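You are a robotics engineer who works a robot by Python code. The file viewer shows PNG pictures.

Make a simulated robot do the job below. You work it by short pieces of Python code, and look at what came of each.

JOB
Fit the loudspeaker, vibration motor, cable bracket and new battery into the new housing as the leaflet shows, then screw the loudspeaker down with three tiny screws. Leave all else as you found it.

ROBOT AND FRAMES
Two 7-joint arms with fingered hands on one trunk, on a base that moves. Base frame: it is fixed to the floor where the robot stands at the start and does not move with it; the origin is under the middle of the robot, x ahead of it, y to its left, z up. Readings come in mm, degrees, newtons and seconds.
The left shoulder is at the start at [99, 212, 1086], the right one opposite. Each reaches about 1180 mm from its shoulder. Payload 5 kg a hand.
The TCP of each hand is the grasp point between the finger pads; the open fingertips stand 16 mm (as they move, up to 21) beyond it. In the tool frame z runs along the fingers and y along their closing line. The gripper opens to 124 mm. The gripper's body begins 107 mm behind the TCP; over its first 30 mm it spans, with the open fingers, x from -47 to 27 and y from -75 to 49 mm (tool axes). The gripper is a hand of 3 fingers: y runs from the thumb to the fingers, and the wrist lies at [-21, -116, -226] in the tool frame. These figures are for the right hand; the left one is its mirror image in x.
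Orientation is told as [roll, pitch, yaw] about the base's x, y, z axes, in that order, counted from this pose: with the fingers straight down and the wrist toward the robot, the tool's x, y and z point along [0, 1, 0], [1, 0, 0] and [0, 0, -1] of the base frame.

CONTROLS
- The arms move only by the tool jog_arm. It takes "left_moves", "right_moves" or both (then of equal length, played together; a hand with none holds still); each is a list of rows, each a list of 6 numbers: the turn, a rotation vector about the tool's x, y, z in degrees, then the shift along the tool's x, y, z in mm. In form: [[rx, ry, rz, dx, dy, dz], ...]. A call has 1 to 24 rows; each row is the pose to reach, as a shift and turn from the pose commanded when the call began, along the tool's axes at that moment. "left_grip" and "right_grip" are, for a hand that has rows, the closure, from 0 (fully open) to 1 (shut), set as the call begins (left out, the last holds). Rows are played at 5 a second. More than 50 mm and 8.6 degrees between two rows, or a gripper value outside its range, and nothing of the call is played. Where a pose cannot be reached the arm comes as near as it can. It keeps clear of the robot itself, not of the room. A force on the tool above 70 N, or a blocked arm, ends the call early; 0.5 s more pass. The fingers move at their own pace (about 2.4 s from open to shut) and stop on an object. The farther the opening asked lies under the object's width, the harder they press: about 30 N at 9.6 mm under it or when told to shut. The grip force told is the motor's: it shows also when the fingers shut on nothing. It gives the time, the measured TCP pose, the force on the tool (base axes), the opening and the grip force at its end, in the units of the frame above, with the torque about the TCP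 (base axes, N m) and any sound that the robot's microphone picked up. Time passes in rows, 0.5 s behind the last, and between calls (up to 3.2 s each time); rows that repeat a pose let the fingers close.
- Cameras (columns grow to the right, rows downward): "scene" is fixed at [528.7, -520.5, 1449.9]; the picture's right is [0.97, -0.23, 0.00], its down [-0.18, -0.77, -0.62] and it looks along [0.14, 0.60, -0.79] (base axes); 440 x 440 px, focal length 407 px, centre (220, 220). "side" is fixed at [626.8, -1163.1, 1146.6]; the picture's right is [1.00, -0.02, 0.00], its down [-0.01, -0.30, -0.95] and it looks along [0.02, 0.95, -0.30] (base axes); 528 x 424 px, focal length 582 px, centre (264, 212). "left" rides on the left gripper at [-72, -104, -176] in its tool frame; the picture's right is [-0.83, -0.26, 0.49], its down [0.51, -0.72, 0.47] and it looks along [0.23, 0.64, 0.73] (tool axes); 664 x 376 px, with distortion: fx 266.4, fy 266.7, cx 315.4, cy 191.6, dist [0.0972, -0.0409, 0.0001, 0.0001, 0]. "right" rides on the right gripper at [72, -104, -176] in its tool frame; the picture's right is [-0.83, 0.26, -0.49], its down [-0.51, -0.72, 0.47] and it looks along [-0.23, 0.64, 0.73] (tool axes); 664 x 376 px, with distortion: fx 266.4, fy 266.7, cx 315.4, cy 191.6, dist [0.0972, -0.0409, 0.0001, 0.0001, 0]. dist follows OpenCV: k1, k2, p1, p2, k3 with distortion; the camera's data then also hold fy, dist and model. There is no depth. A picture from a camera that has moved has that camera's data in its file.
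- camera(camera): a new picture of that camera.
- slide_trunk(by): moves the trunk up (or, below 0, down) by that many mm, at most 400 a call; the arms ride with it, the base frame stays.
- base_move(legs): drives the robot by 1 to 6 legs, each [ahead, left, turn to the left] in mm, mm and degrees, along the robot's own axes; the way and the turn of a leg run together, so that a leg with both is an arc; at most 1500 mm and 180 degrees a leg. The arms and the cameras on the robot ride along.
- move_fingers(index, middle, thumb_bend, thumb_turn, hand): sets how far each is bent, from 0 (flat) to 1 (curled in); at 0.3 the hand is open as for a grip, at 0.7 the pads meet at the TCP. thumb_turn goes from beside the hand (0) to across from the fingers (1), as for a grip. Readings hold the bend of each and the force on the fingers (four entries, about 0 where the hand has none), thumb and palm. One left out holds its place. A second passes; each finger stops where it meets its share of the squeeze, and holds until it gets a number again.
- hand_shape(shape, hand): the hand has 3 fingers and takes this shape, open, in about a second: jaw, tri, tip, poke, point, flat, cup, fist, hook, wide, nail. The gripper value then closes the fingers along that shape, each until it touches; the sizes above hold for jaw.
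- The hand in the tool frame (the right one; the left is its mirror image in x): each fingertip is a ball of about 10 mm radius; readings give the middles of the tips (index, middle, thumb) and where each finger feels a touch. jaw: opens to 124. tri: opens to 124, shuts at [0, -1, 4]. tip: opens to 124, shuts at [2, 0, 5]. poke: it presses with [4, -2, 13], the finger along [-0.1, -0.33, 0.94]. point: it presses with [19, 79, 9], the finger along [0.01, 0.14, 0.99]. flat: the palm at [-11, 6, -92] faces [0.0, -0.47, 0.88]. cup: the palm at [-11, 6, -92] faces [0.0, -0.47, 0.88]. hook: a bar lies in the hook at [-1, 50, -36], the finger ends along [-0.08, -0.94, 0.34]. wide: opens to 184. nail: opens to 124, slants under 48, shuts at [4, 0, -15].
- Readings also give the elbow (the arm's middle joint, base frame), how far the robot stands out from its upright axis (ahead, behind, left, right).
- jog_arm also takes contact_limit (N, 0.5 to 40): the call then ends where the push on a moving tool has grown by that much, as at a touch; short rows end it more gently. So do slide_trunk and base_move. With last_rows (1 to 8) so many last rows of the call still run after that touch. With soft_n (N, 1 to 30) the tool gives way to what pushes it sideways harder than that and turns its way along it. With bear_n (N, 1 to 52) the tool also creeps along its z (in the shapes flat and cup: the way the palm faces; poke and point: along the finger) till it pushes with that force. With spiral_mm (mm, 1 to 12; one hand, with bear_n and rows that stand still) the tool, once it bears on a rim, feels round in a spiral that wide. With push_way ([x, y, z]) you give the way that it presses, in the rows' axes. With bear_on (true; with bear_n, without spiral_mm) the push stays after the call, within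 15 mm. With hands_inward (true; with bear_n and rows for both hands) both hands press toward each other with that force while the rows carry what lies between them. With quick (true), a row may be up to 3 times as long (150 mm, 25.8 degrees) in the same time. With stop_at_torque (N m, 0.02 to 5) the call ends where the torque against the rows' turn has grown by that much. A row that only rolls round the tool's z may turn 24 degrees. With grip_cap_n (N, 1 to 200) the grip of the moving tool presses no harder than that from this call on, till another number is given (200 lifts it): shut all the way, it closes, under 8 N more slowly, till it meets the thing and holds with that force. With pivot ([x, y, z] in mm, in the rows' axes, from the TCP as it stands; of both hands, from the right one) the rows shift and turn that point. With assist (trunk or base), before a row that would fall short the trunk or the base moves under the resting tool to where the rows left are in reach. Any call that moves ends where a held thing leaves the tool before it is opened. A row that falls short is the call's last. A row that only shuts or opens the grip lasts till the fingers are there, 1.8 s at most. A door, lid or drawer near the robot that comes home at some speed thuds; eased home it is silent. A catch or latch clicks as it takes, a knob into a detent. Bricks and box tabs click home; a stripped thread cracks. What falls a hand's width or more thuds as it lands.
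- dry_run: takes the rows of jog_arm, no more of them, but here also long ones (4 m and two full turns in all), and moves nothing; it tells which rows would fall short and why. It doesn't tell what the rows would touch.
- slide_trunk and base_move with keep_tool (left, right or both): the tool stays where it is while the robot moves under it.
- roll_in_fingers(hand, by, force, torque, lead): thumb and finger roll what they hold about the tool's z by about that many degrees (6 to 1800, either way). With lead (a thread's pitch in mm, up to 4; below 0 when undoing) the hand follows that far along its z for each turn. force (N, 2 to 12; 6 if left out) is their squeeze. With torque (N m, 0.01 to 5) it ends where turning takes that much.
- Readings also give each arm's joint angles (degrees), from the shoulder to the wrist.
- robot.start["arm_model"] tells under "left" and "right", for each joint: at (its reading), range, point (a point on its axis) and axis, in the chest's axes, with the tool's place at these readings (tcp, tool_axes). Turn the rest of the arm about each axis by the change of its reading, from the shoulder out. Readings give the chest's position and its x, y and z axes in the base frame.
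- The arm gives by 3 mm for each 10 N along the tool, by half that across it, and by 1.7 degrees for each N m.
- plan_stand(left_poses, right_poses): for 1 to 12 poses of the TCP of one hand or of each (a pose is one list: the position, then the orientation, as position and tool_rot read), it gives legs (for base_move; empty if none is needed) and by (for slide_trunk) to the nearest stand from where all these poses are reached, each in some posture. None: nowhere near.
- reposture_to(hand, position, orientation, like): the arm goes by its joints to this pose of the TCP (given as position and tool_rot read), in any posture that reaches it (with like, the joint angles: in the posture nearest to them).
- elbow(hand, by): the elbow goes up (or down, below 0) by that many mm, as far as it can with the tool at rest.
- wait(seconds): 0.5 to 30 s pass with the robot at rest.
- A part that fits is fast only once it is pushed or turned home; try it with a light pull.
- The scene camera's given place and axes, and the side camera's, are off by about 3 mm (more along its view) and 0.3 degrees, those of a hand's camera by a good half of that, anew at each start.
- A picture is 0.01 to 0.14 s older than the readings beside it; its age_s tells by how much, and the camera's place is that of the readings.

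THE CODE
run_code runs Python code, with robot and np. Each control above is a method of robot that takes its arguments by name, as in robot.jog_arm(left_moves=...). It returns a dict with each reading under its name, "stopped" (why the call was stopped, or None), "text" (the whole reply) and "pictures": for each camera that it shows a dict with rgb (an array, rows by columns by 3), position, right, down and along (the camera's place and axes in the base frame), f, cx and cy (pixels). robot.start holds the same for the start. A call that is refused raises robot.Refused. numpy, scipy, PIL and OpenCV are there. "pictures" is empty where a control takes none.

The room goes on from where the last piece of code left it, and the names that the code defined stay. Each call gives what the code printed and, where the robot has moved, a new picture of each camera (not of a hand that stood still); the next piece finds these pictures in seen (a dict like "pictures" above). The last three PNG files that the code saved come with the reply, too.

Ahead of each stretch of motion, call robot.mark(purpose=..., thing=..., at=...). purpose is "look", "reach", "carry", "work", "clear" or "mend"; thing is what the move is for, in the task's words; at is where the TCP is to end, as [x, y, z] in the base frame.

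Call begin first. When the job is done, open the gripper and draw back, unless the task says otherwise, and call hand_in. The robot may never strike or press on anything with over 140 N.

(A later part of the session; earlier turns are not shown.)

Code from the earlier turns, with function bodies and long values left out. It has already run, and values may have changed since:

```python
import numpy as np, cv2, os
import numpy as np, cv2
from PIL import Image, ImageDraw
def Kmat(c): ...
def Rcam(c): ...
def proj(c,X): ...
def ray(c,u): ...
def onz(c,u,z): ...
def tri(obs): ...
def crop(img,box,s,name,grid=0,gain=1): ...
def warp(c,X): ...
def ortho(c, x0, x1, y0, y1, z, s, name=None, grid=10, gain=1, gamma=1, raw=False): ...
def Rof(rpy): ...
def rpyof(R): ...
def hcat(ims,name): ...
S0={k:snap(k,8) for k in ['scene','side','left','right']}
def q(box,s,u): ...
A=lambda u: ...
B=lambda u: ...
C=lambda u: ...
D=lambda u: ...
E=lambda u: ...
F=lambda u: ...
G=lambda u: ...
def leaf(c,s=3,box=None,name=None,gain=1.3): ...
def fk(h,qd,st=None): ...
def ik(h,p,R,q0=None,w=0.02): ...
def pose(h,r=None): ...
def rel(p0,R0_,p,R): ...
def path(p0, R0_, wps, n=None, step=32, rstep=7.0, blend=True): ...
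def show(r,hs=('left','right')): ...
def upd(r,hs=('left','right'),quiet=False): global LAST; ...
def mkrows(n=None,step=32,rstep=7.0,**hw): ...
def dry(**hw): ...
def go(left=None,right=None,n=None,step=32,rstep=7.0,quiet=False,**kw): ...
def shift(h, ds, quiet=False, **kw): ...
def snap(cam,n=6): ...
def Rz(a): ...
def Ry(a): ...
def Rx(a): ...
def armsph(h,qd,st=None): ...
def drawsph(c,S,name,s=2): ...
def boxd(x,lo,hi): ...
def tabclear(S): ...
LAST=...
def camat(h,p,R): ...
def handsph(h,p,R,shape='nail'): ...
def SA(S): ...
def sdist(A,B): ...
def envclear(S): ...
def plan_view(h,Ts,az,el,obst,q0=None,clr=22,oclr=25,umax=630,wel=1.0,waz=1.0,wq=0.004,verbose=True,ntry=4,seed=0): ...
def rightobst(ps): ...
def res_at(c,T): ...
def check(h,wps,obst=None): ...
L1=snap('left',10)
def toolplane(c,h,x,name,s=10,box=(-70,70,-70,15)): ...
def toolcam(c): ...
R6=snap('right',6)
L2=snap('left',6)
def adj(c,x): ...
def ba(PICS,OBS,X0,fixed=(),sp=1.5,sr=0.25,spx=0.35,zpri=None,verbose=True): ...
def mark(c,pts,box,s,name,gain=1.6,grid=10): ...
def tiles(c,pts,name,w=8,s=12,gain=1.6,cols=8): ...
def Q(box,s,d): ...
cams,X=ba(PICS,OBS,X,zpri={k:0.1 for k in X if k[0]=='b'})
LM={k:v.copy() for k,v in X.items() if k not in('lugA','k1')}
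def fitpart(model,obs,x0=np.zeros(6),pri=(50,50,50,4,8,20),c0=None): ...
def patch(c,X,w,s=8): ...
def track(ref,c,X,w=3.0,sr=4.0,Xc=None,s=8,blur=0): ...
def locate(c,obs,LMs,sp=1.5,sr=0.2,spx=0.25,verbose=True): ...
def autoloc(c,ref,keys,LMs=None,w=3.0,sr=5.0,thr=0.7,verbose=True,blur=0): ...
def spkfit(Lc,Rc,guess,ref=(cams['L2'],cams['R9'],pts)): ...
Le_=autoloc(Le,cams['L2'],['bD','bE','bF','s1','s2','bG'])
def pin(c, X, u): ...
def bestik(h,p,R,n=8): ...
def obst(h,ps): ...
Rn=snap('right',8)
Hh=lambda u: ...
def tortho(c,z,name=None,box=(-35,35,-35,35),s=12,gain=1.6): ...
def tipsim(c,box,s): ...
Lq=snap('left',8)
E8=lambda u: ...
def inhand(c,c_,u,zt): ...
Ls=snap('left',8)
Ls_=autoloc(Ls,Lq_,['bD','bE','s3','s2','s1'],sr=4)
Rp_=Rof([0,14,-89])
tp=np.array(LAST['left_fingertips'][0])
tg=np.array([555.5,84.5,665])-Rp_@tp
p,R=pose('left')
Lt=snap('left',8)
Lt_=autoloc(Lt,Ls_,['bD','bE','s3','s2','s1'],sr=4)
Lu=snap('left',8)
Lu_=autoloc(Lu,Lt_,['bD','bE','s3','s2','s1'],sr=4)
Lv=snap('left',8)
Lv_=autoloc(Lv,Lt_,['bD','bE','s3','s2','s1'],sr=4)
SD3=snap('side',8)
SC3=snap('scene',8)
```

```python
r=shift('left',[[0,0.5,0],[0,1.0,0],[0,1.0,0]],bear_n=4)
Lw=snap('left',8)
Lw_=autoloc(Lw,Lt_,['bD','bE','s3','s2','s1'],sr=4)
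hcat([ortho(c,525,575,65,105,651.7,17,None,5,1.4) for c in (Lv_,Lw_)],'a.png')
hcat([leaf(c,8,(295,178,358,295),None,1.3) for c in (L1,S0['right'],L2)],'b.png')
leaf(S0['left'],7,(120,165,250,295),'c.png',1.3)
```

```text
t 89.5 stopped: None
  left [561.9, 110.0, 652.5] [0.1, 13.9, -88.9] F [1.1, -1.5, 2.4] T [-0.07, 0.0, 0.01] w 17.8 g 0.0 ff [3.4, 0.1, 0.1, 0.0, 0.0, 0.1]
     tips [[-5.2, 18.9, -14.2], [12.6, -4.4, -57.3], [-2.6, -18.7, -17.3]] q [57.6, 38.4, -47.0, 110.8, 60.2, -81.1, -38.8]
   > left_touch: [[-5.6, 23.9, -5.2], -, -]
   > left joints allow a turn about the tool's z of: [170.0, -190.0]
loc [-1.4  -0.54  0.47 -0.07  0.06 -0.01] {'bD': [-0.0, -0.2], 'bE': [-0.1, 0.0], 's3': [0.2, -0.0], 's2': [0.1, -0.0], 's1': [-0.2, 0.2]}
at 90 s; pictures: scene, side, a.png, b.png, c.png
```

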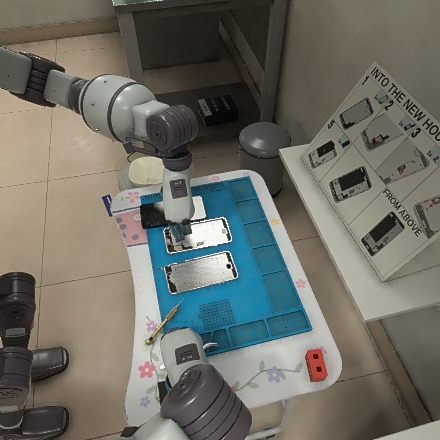

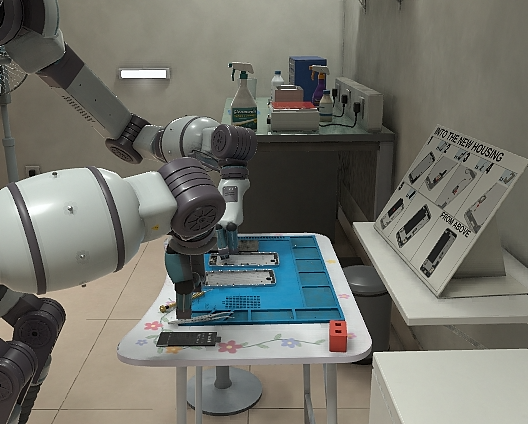

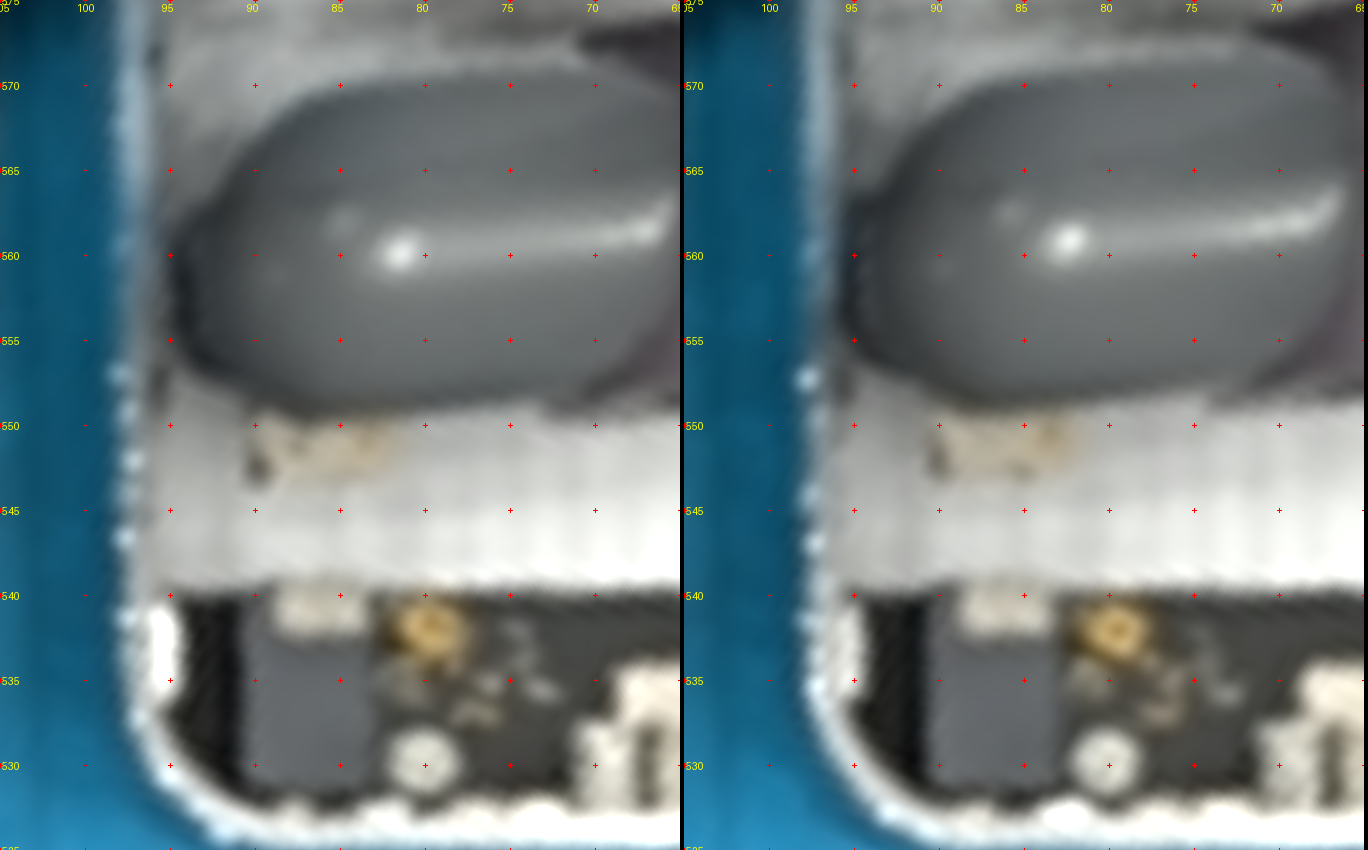

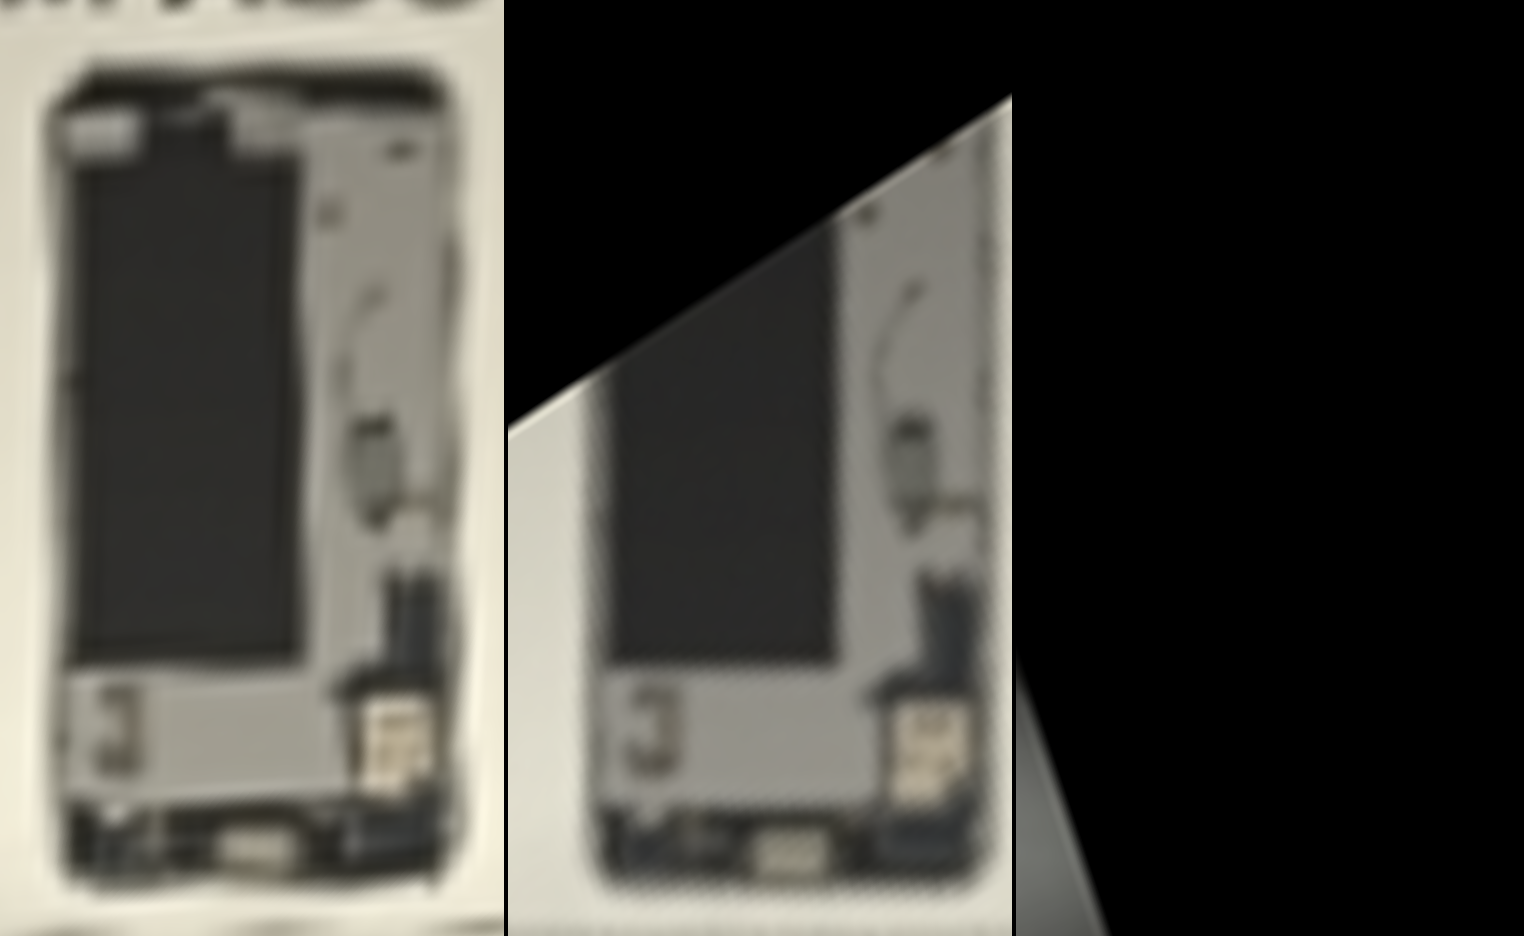

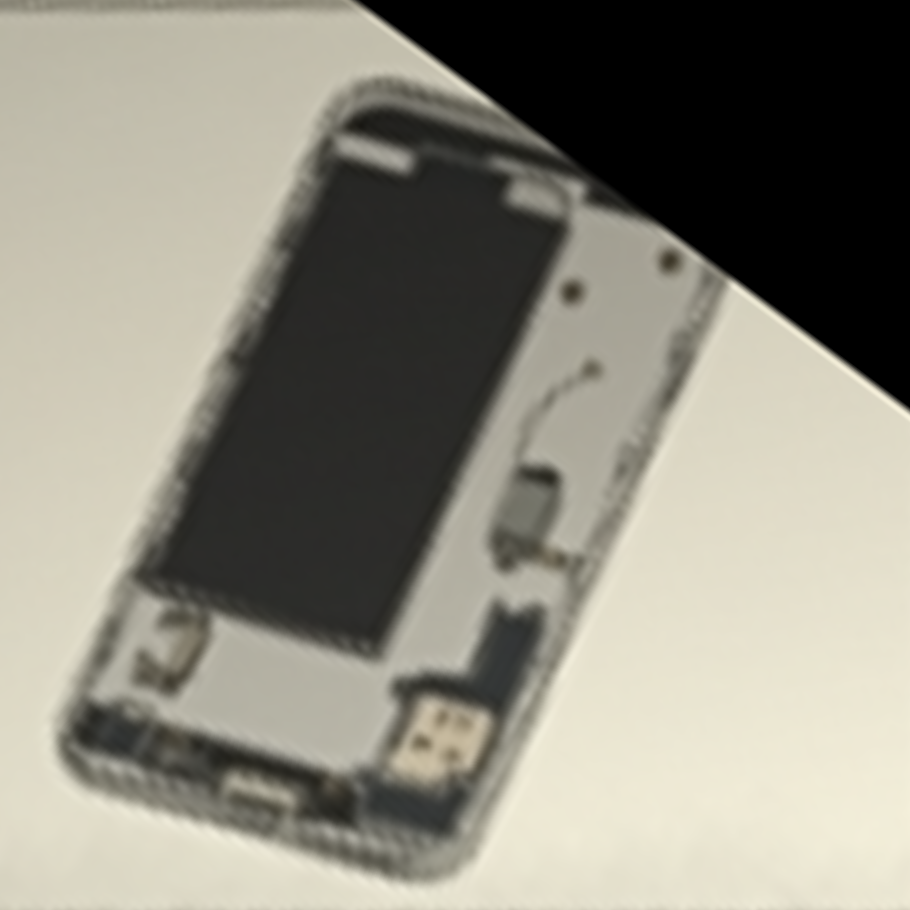

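```python
def aff(src,dst):
    A_=np.c_[np.array(src,float),np.ones(len(src))]; M,*_=np.linalg.lstsq(A_,np.array(dst,float),rcond=None); print('res',(A_@M-np.array(dst)).round(1).tolist()); return lambda u:np.r_[u,1]@M
f1=aff([(571,292),(669,261),(507,558),(402,688),(167,685),(333,790)],[LM[k][:2] for k in('bH','bI','bG','bB','bF','bD')])
for u in [(150,570),(385,640),(566,222),(340,160),(143,590),(381,660)]: print(u,f1(u),f1((u[0],u[1]+7)))
f2=aff([(866,214),(940,152),(911,527),(875,697),(670,766)],[LM[k][:2] for k in('bH','bI','bG','bB','bF')])
for u in [(611,664),(837,664),(837,220),(611,400)]: print(u,f2(u))
crop(Lq['rgb'],(20,0,360,180),4.5,'a.png',20,1.2)
hcat([ortho(c,450,580,-330,-240,648.5,6,None,10,1.5) for c in (SC3,)]+[Image.open('pics/'+sorted(f for f in os.listdir('pics') if 'scene.png' in f)[12]).crop((130,355,240,420)).resize((880,520),Image.LANCZOS)],'b.png')
```

```text
res [[-0.2, -0.0], [0.0, -0.1], [0.2, 0.1], [0.5, 0.2], [0.1, 0.0], [-0.6, -0.3]]
(150, 570) [571.16  95.83] [569.76  95.3 ]
(385, 640) [570.77  52.05] [569.36  51.53]
(566, 222) [665.12  53.9 ] [663.72  53.38]
(340, 160) [664.43  95.6 ] [663.03  95.08]
(143, 590) [566.75  95.47] [565.34  94.94]
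(381, 660) [566.52  51.2 ] [565.12  50.67]
res [[0.1, 0.1], [0.0, -0.3], [-0.4, 0.4], [0.4, -0.3], [-0.1, -0.0]]
(611, 664) [567.77  95.92]
(837, 664) [568.07  52.49]
(837, 220) [650.55  53.53]
(611, 400) [616.82  96.54]
at 90 s; pictures: a.png, b.png
```

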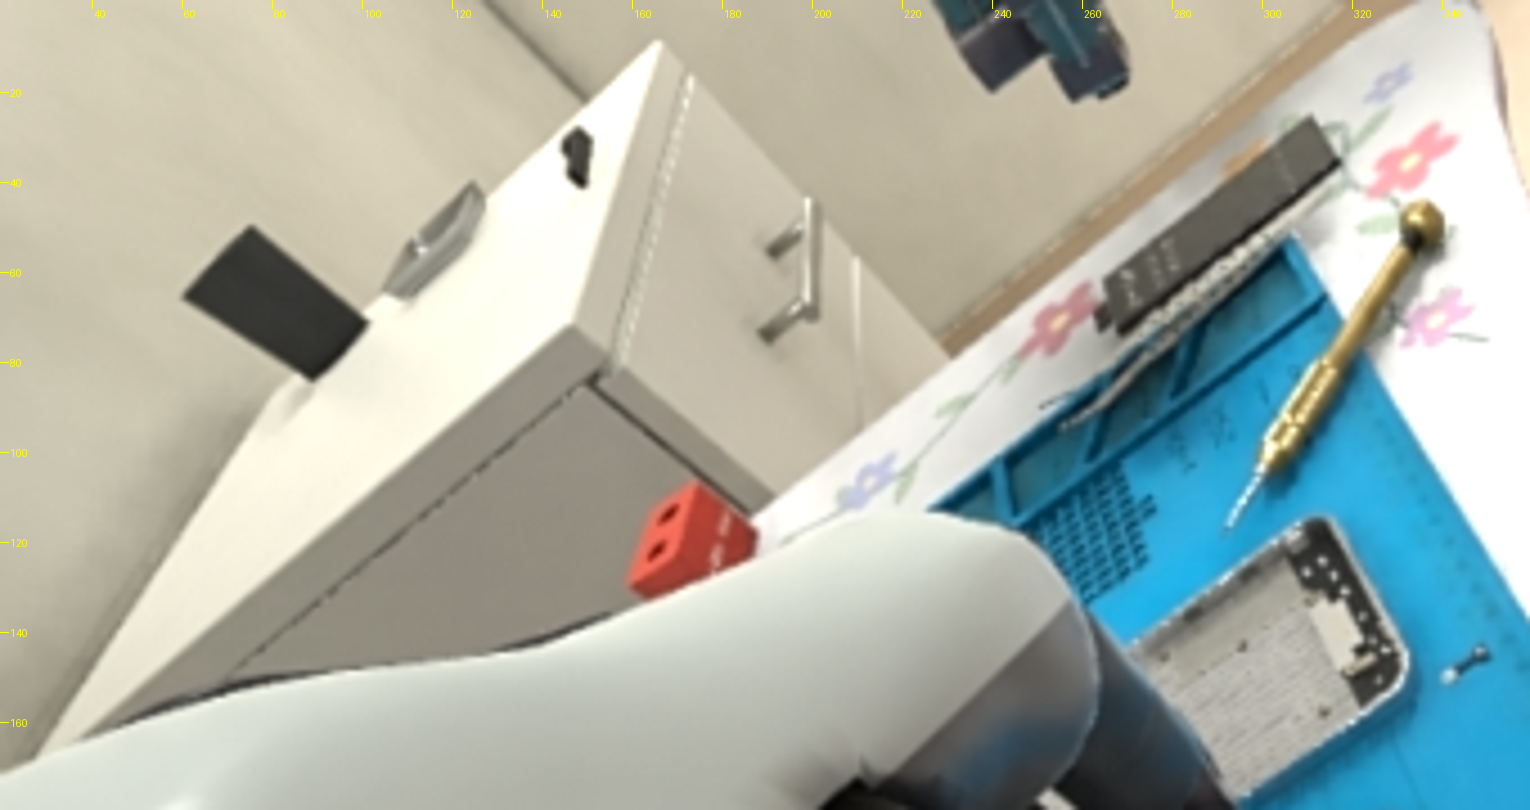

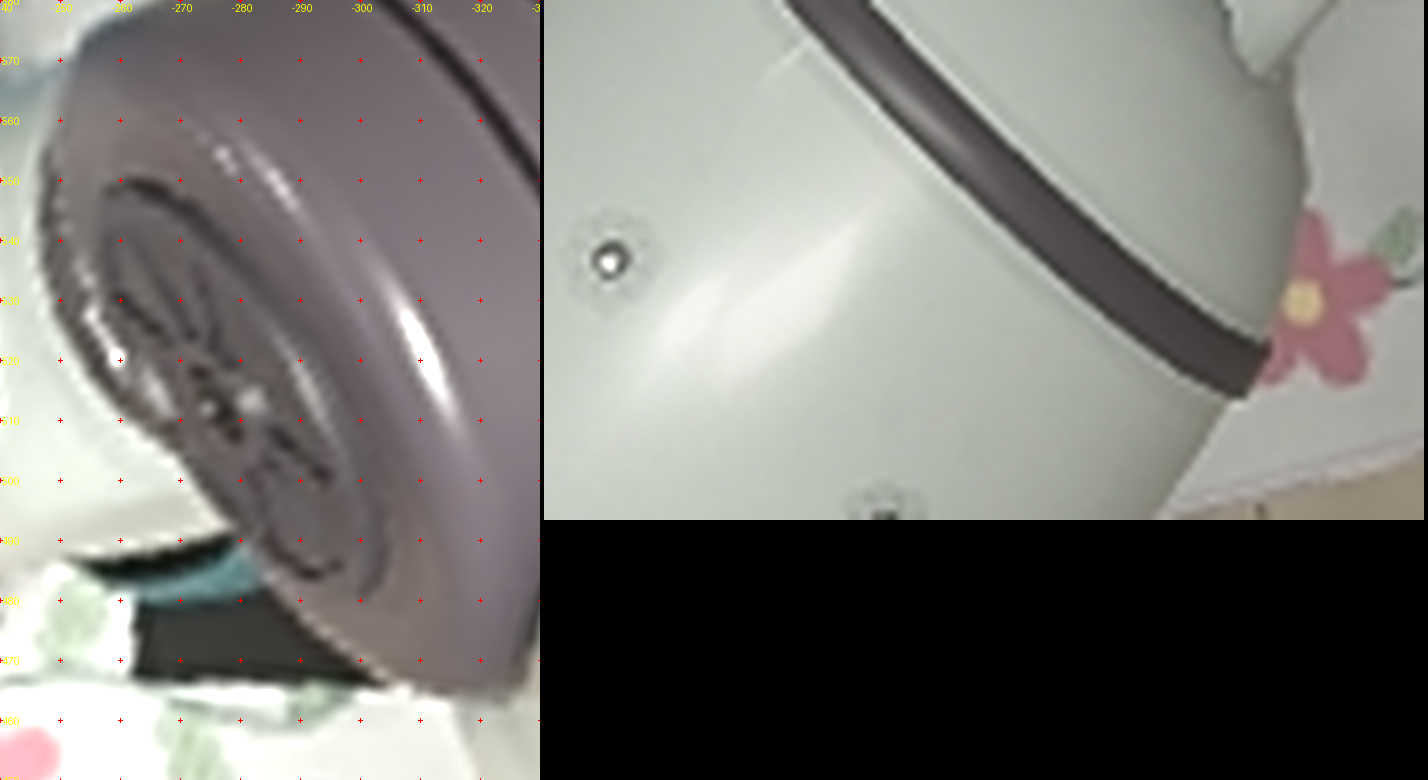

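```python
def onx(c,u,x):
    d=ray(c,u); p=np.array(c['position']); return p+d*(x-p[0])/d[0]
p,R=pose('right',L2['st'])
for u in ((496,115.5),(430,139)): print(R.T@(onx(cams['L2'],u,542)-p))
hcat([ortho(c,460,600,-260,-180,z,6,None,10,1.0) for c,z in ((Rn,652),(Rn,659),(R6,652),(R6,659))],'a.png')
hcat([crop(Rn['rgb'],(255,190,355,245),9,None,10,0.9),crop(SD3['rgb'],(160,300,240,335),10,None,10,1)],'b.png')
```

```text
[ 16.54  34.44 -18.21]
[ 17.2   53.5  -41.49]
at 90 s; pictures: a.png, b.png
```

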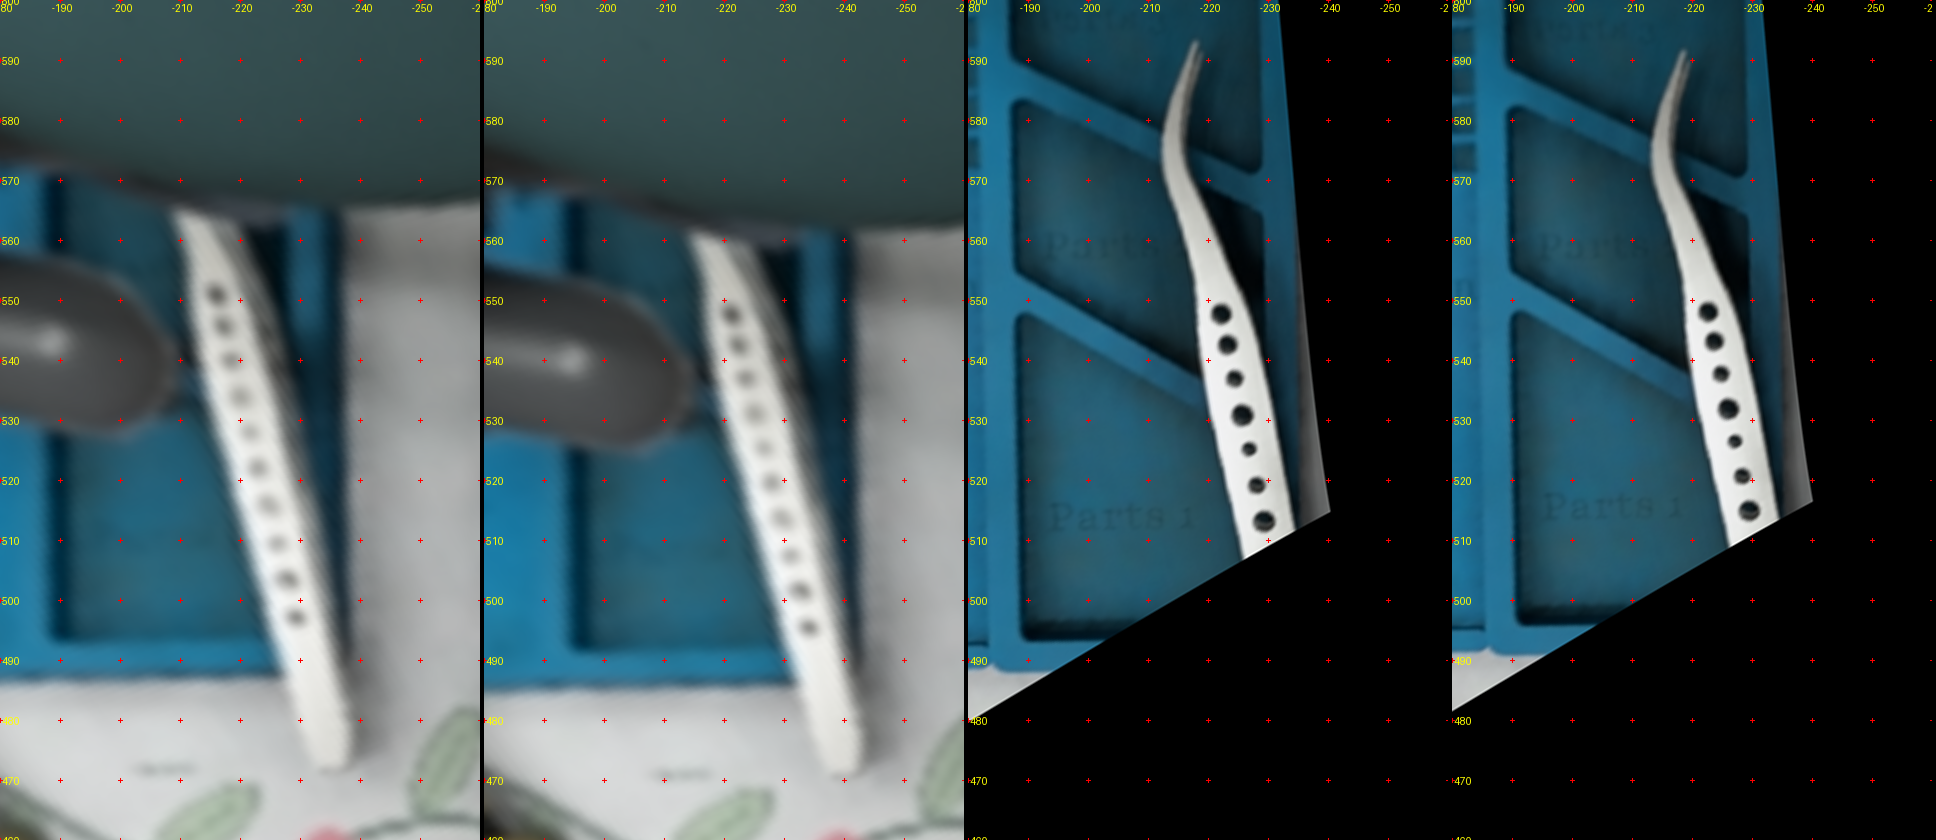

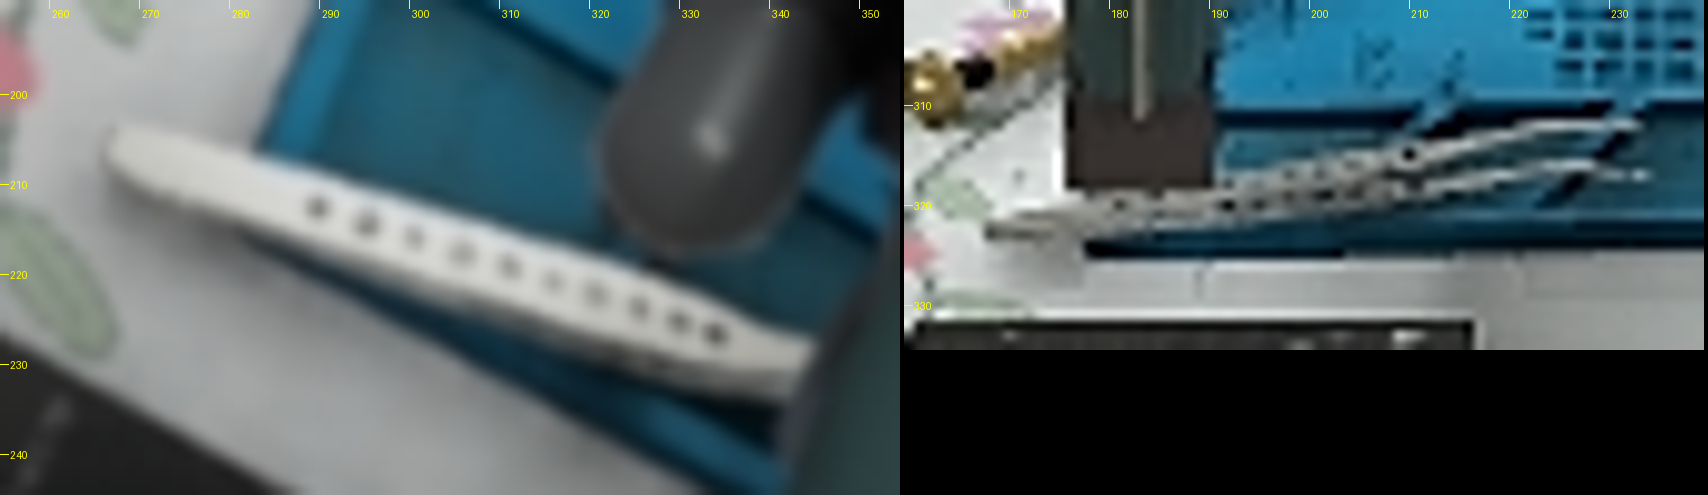

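```python
def handsph_open(h,p,R,extra=20):
    S=handsph(h,p,R); 
    for i in (5,6,7,8): S.append((S[i][0]+R[:,1]*extra*(0.5 if i==5 else 1),S[i][1]))
    for i in (11,12,13,14): S.append((S[i][0]-R[:,1]*extra,S[i][1]))
    return S
ob=[]
for z in (651,680):
    pp=np.array([619,74,z],float);RR=Rof([0,0,91]); qq,e=ik('right',pp,RR,[54,21,-40,102,57,-76,-40]); ob+=armsph('right',qq)+handsph_open('right',pp,RR)
VB=plan_view('left',[[545,90,652],[568,50,652],[568,97,652],[610,97,652]],175,50,ob,q0=[28,26,-25,124,-13,-68,9],ntry=3,oclr=22,clr=22,waz=.5)
p,R=pose('left')
wl=[(p+[0,3,30],R),(np.array([585,200,705.]),Rof([12,0,-45])),(VB['p'],VB['R'])]
wr=[(np.array([518,-286,655.]),Rof([0,-3,89.5]))]
check('left',wl)
```

```text
{'p': [605.06, 205.4, 692.04], 'rpy': [2.62, -25.25, 15.57], 'cam': [465.03, 83.37, 803.71], 'res': 0.46, 'az': -179.93, 'el': 54.62, 'u': [[546.11, 337.4], [632.71, 272.39], [508.35, 293.74], [484.07, 235.72]], 'env': 21.88, 'obs': 21.89, 'q': [21.67, 24.12, -23.39, 126.78, -30.16, -67.53, 51.85], 'elbow': [44.19, 394.27, 748.4], 'cost': 15.97}
ikerr,arm-env,hand-env,other: [(0, 158, 13, 228), (0, 168, 25, 238), (0, 174, 30, 251), (0, 179, 33, 265), (0, 183, 37, 281), (0, 187, 41, 297), (0, 190, 44, 313), (0, 191, 48, 330), (0, 188, 50, 343), (0, 179, 48, 352), (0, 167, 46, 358), (0, 156, 43, 355), (0, 145, 40, 342), (0, 136, 37, 329), (0, 128, 34, 316), (0, 123, 31, 304), (0, 121, 28, 293), (0, 117, 25, 282), (0, 113, 22, 271)] [ 17.18  11.52 -14.12 126.78 -30.08 -60.34  38.12]
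at 90 s; pictures: none, as the robot has not moved
```

```python
robot.mark(purpose='clear',thing='cable bracket',at=[float(v) for v in VB['p']])
r=shift('left',[[0,0,3],[0,0,9]],quiet=True)
r=go(left=wl[1:])
robot.mark(purpose='reach',thing='new battery',at=[518,-286,641])
r=go(right=wr,n=4)
Lx=snap('left',10); Rx=snap('right',8)
Lx_=autoloc(Lx,Le_,['bD','bE','s1','s2','s3','bH','bI'],sr=5)
mark(Lx_,{k:LM[k] for k in ('bD','bE','bF','s3','bG','bH')},(440,180,664,376),6,'a.png',1.5)
hcat([ortho(Lx_,525,645,20,105,651.7,9,None,10,1.4),tortho(Rx,6,None,(-45,65,-45,45),9,1.5)],'b.png')
```

```text
t 94.3 stopped: None
  left [604.2, 205.6, 690.9] [2.0, -25.2, 15.9] F [0.2, 0.3, -0.3] T [0.01, -0.02, -0.03] w 17.9 g 0.1 ff [0.0, 0.0, 0.1, 0.0, 0.0, 0.0]
     tips [[-4.8, 19.2, -15.2], [12.6, -4.4, -57.3], [-2.6, -18.7, -17.3]] q [17.2, 12.9, -14.8, 126.8, -29.9, -60.7, 40.0]
   > left joints allow a turn about the tool's z of: [310.0, -20.0]
t 95.5 stopped: None
  right [518.7, -284.6, 654.8] [-0.1, -3.0, 89.7] F [-0.2, -0.6, 0.6] T [-0.02, 0.01, 0.01] w 47.3 g 0.1 ff [0.0, 0.1, 0.0, 0.0, 0.0, 0.1]
     tips [[3.6, 34.1, -14.5], [-13.1, -5.5, -56.8], [1.9, -33.5, -16.1]] q [33.4, 52.4, -18.3, 109.3, 86.8, -73.7, -68.7]
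   > right joints allow a turn about the tool's z of: [210.0, -150.0]
loc [ 0.03 -0.35 -0.07 -0.05 -0.01  0.45] {'bE': [0.0, 0.3], 's2': [0.0, -0.3], 'bH': [-0.1, -0.1], 'bI': [0.1, 0.1]}
at 96 s; pictures: scene, right, left, side, a.png, b.png
```

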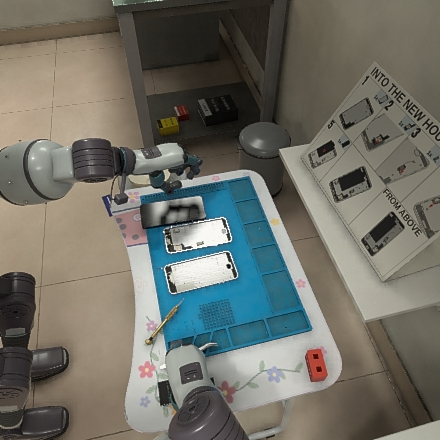

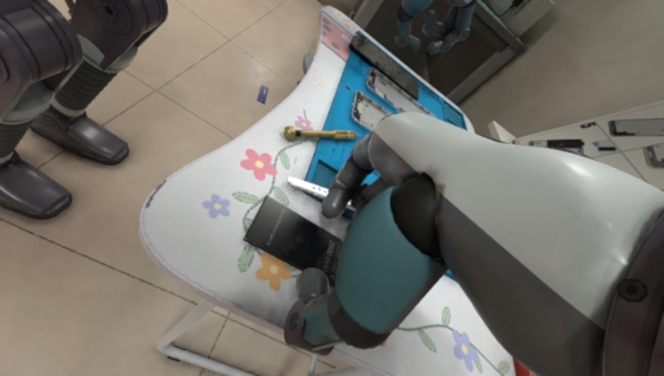

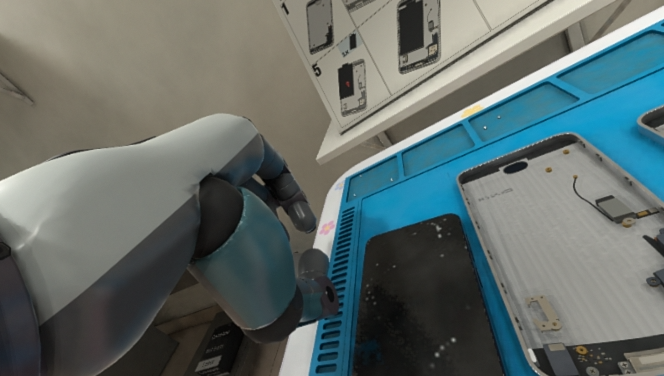

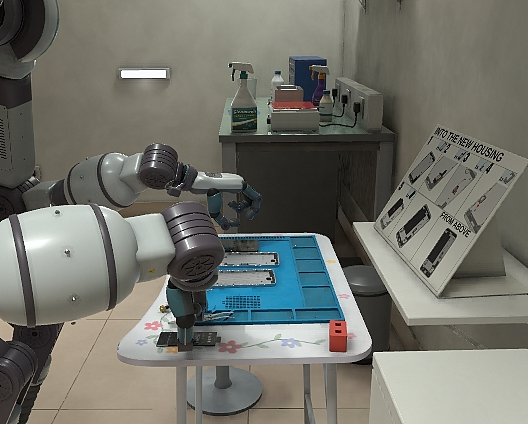

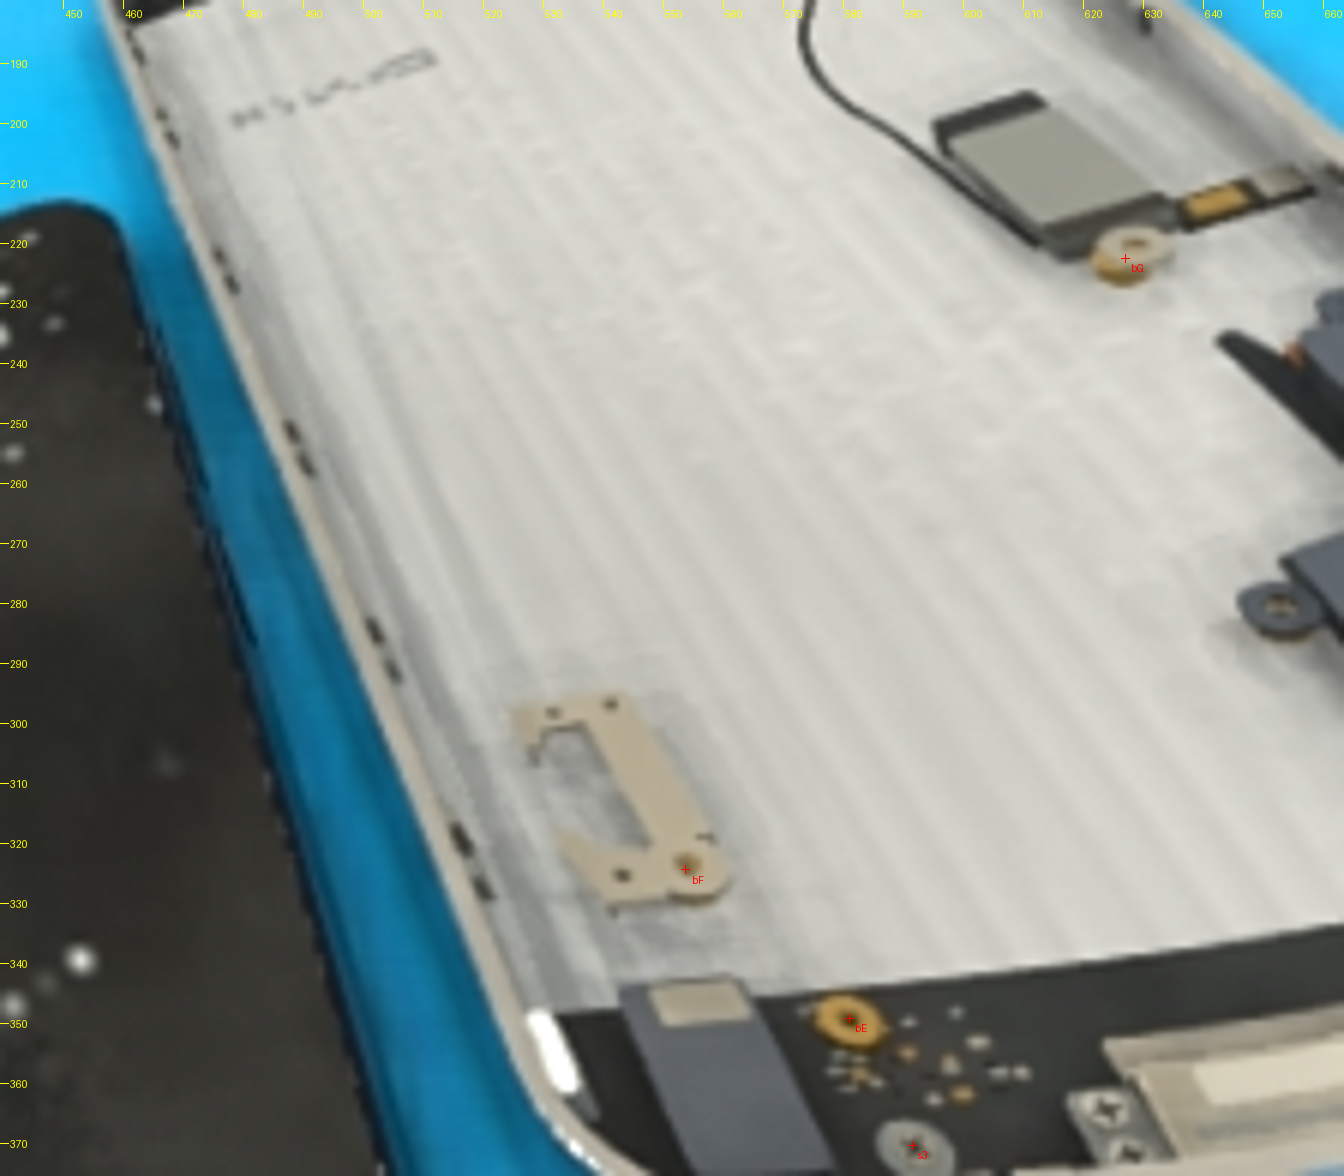

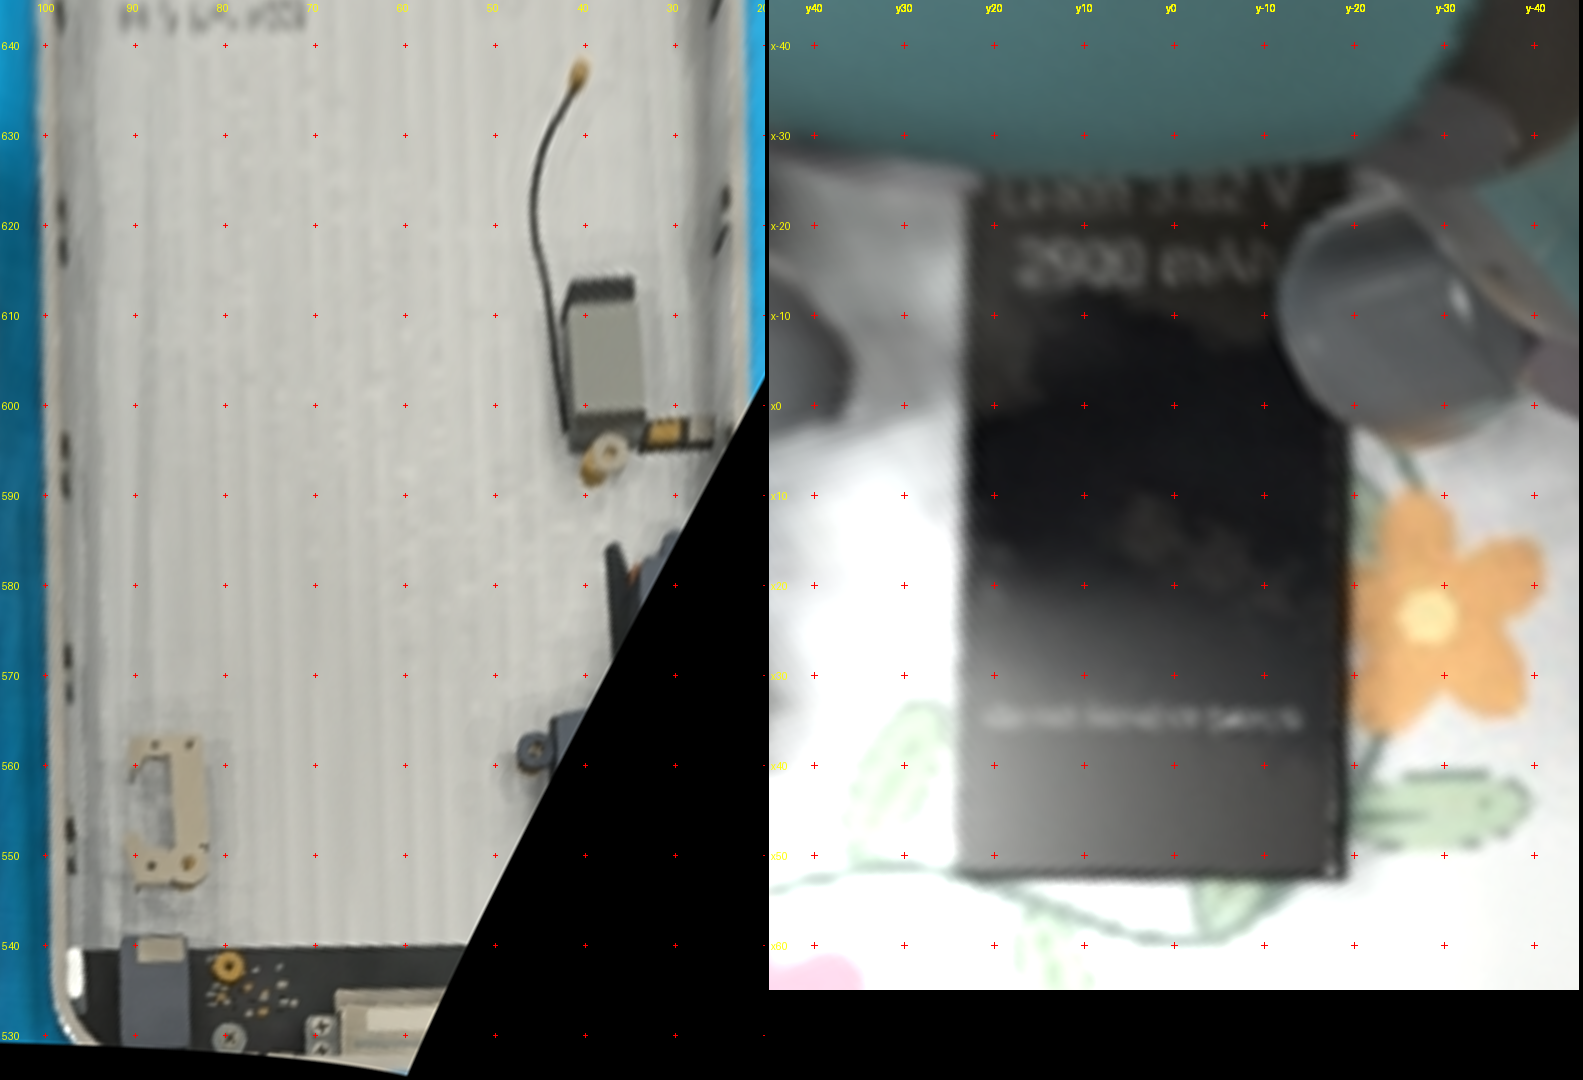

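```python
r=shift('right',[[-1.5,-0.8,-5],[-1.5,-0.8,-10]],quiet=True)
r=upd(robot.jog_arm(right_moves=[[0,0,0,0,0,0]]*7,bear_n=3),('right',))
Ry_=snap('right',6)
hcat([tortho(Ry_,-8,None,(-45,65,-45,55),9,1.5)],'a.png')
```

```text
t 98.2 stopped: None
  right [517.3, -286.5, 641.0] [-0.2, -2.9, 89.7] F [0.4, -1.5, 2.7] T [-0.07, 0.0, 0.01] w 46.9 g 0.0 ff [0.5, 0.0, 0.0, 0.1, 2.3, 0.0]
     tips [[3.5, 33.6, -14.1], [-13.1, -5.5, -56.8], [3.3, -35.1, -17.2]] q [33.1, 51.8, -18.8, 108.2, 86.2, -73.1, -69.8]
   > left_mean force: [0.06, -0.1, 0.2]
   > right_mean force: [0.15, -0.18, 1.5]
   > right_touch: [[2.9, 55.6, -12.0], -, [3.1, -34.9, -6.1]]
   > right joints allow a turn about the tool's z of: [210.0, -150.0]
at 98 s; pictures: scene, right, side, a.png
```

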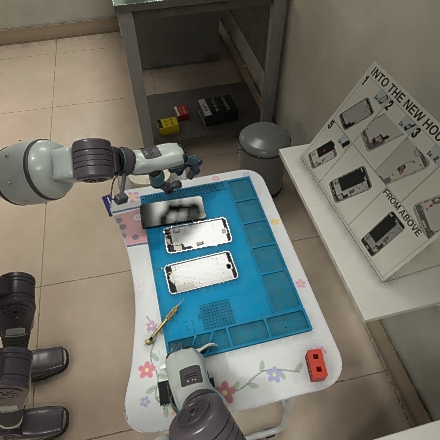

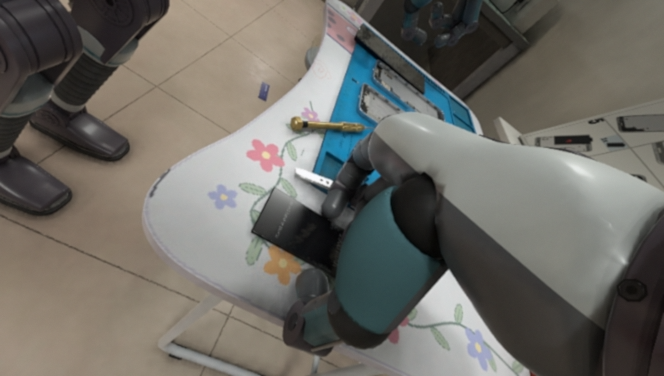

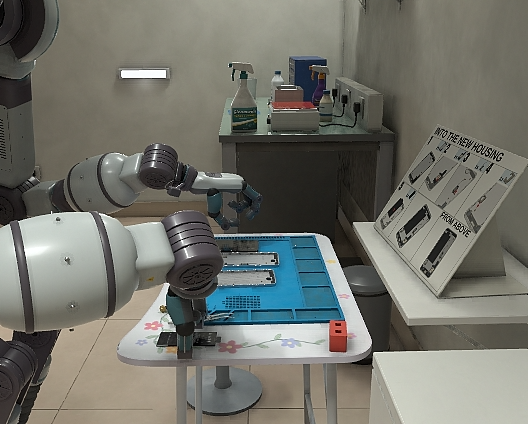

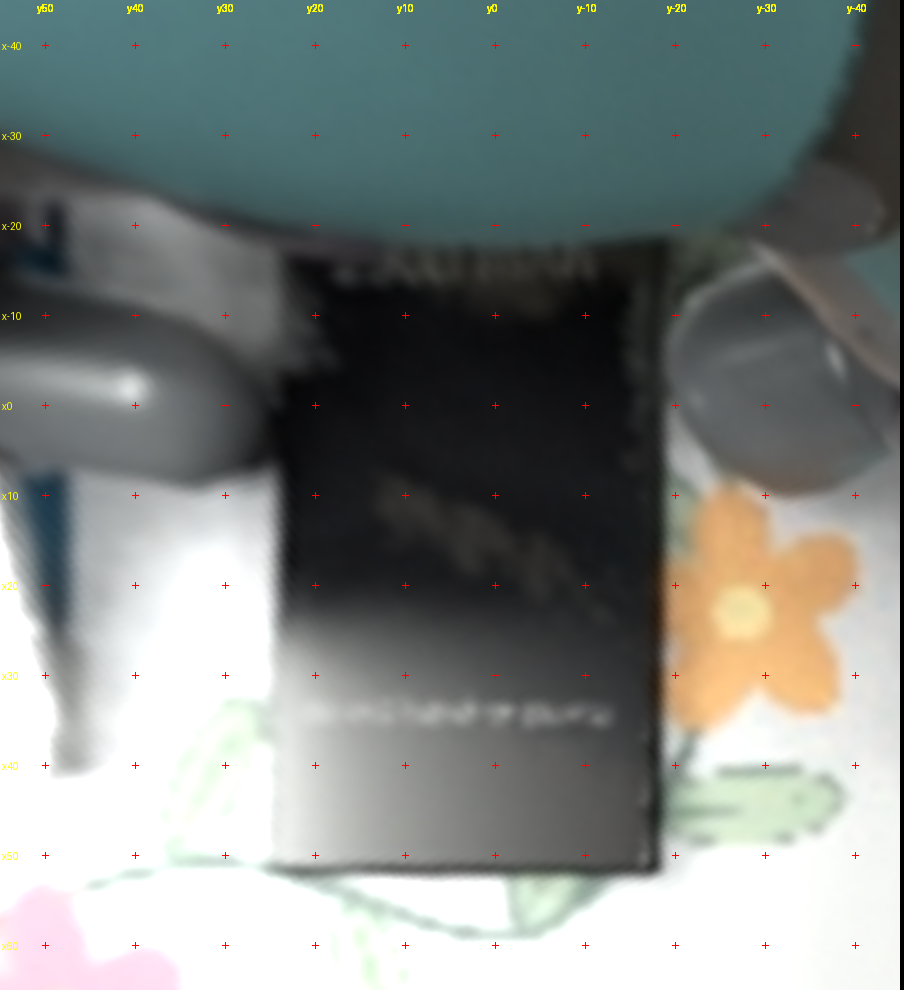

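```python
r=upd(robot.jog_arm(right_moves=[[0.5,0,0,0,-0.8,0],[1,0,0,0,-1.5,0],[1,0,0,0,-1.5,0]],bear_n=3,pivot=[3,-35,-6]),('right',))
r=upd(robot.jog_arm(right_moves=[[0,0,0,0,0,0]]*6,right_grip=1.0,bear_n=3,grip_cap_n=7),('right',))
Rz_=snap('right',6)
hcat([tortho(Rz_,-8,None,(-45,65,-45,55),9,1.5)],'a.png')
```

```text
t 99.0 stopped: None
  right [517.3, -287.2, 640.5] [-0.1, -2.2, 89.8] F [0.8, 1.0, 3.6] T [-0.02, 0.02, 0.01] w 46.9 g 0.1 ff [0.9, 0.1, 0.1, 0.0, 2.5, 0.1]
     tips [[3.6, 33.4, -13.4], [-13.1, -5.5, -56.8], [3.1, -33.8, -16.6]] q [33.3, 52.0, -19.2, 108.5, 85.5, -73.4, -69.1]
   > right_touch: [[2.6, 56.5, -12.8], -, [3.3, -34.2, -5.8]]
   > right joints allow a turn about the tool's z of: [220.0, -150.0]
t 101.2 stopped: None
  right [517.4, -287.6, 640.3] [0.0, -2.0, 89.6] F [-0.3, 0.9, 3.5] T [-0.03, 0.01, 0.01] w 37.1 g 7.1 ff [6.1, 0.1, 0.0, 0.0, 6.9, 0.1]
     tips [[3.3, 27.7, -13.8], [-13.5, -3.2, -69.8], [3.3, -30.1, -17.3]] q [33.3, 52.0, -19.1, 108.4, 85.5, -73.3, -69.1]
   > left_mean force: [0.06, 0.22, 0.25]
   > right_mean force: [0.43, -0.24, 2.99]
   > right_touch: [[-0.3, 22.0, -6.0], -, [-1.3, -22.7, -6.5]]
   > right joints allow a turn about the tool's z of: [220.0, -150.0]
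at 101 s; pictures: scene, right, side, a.png
```

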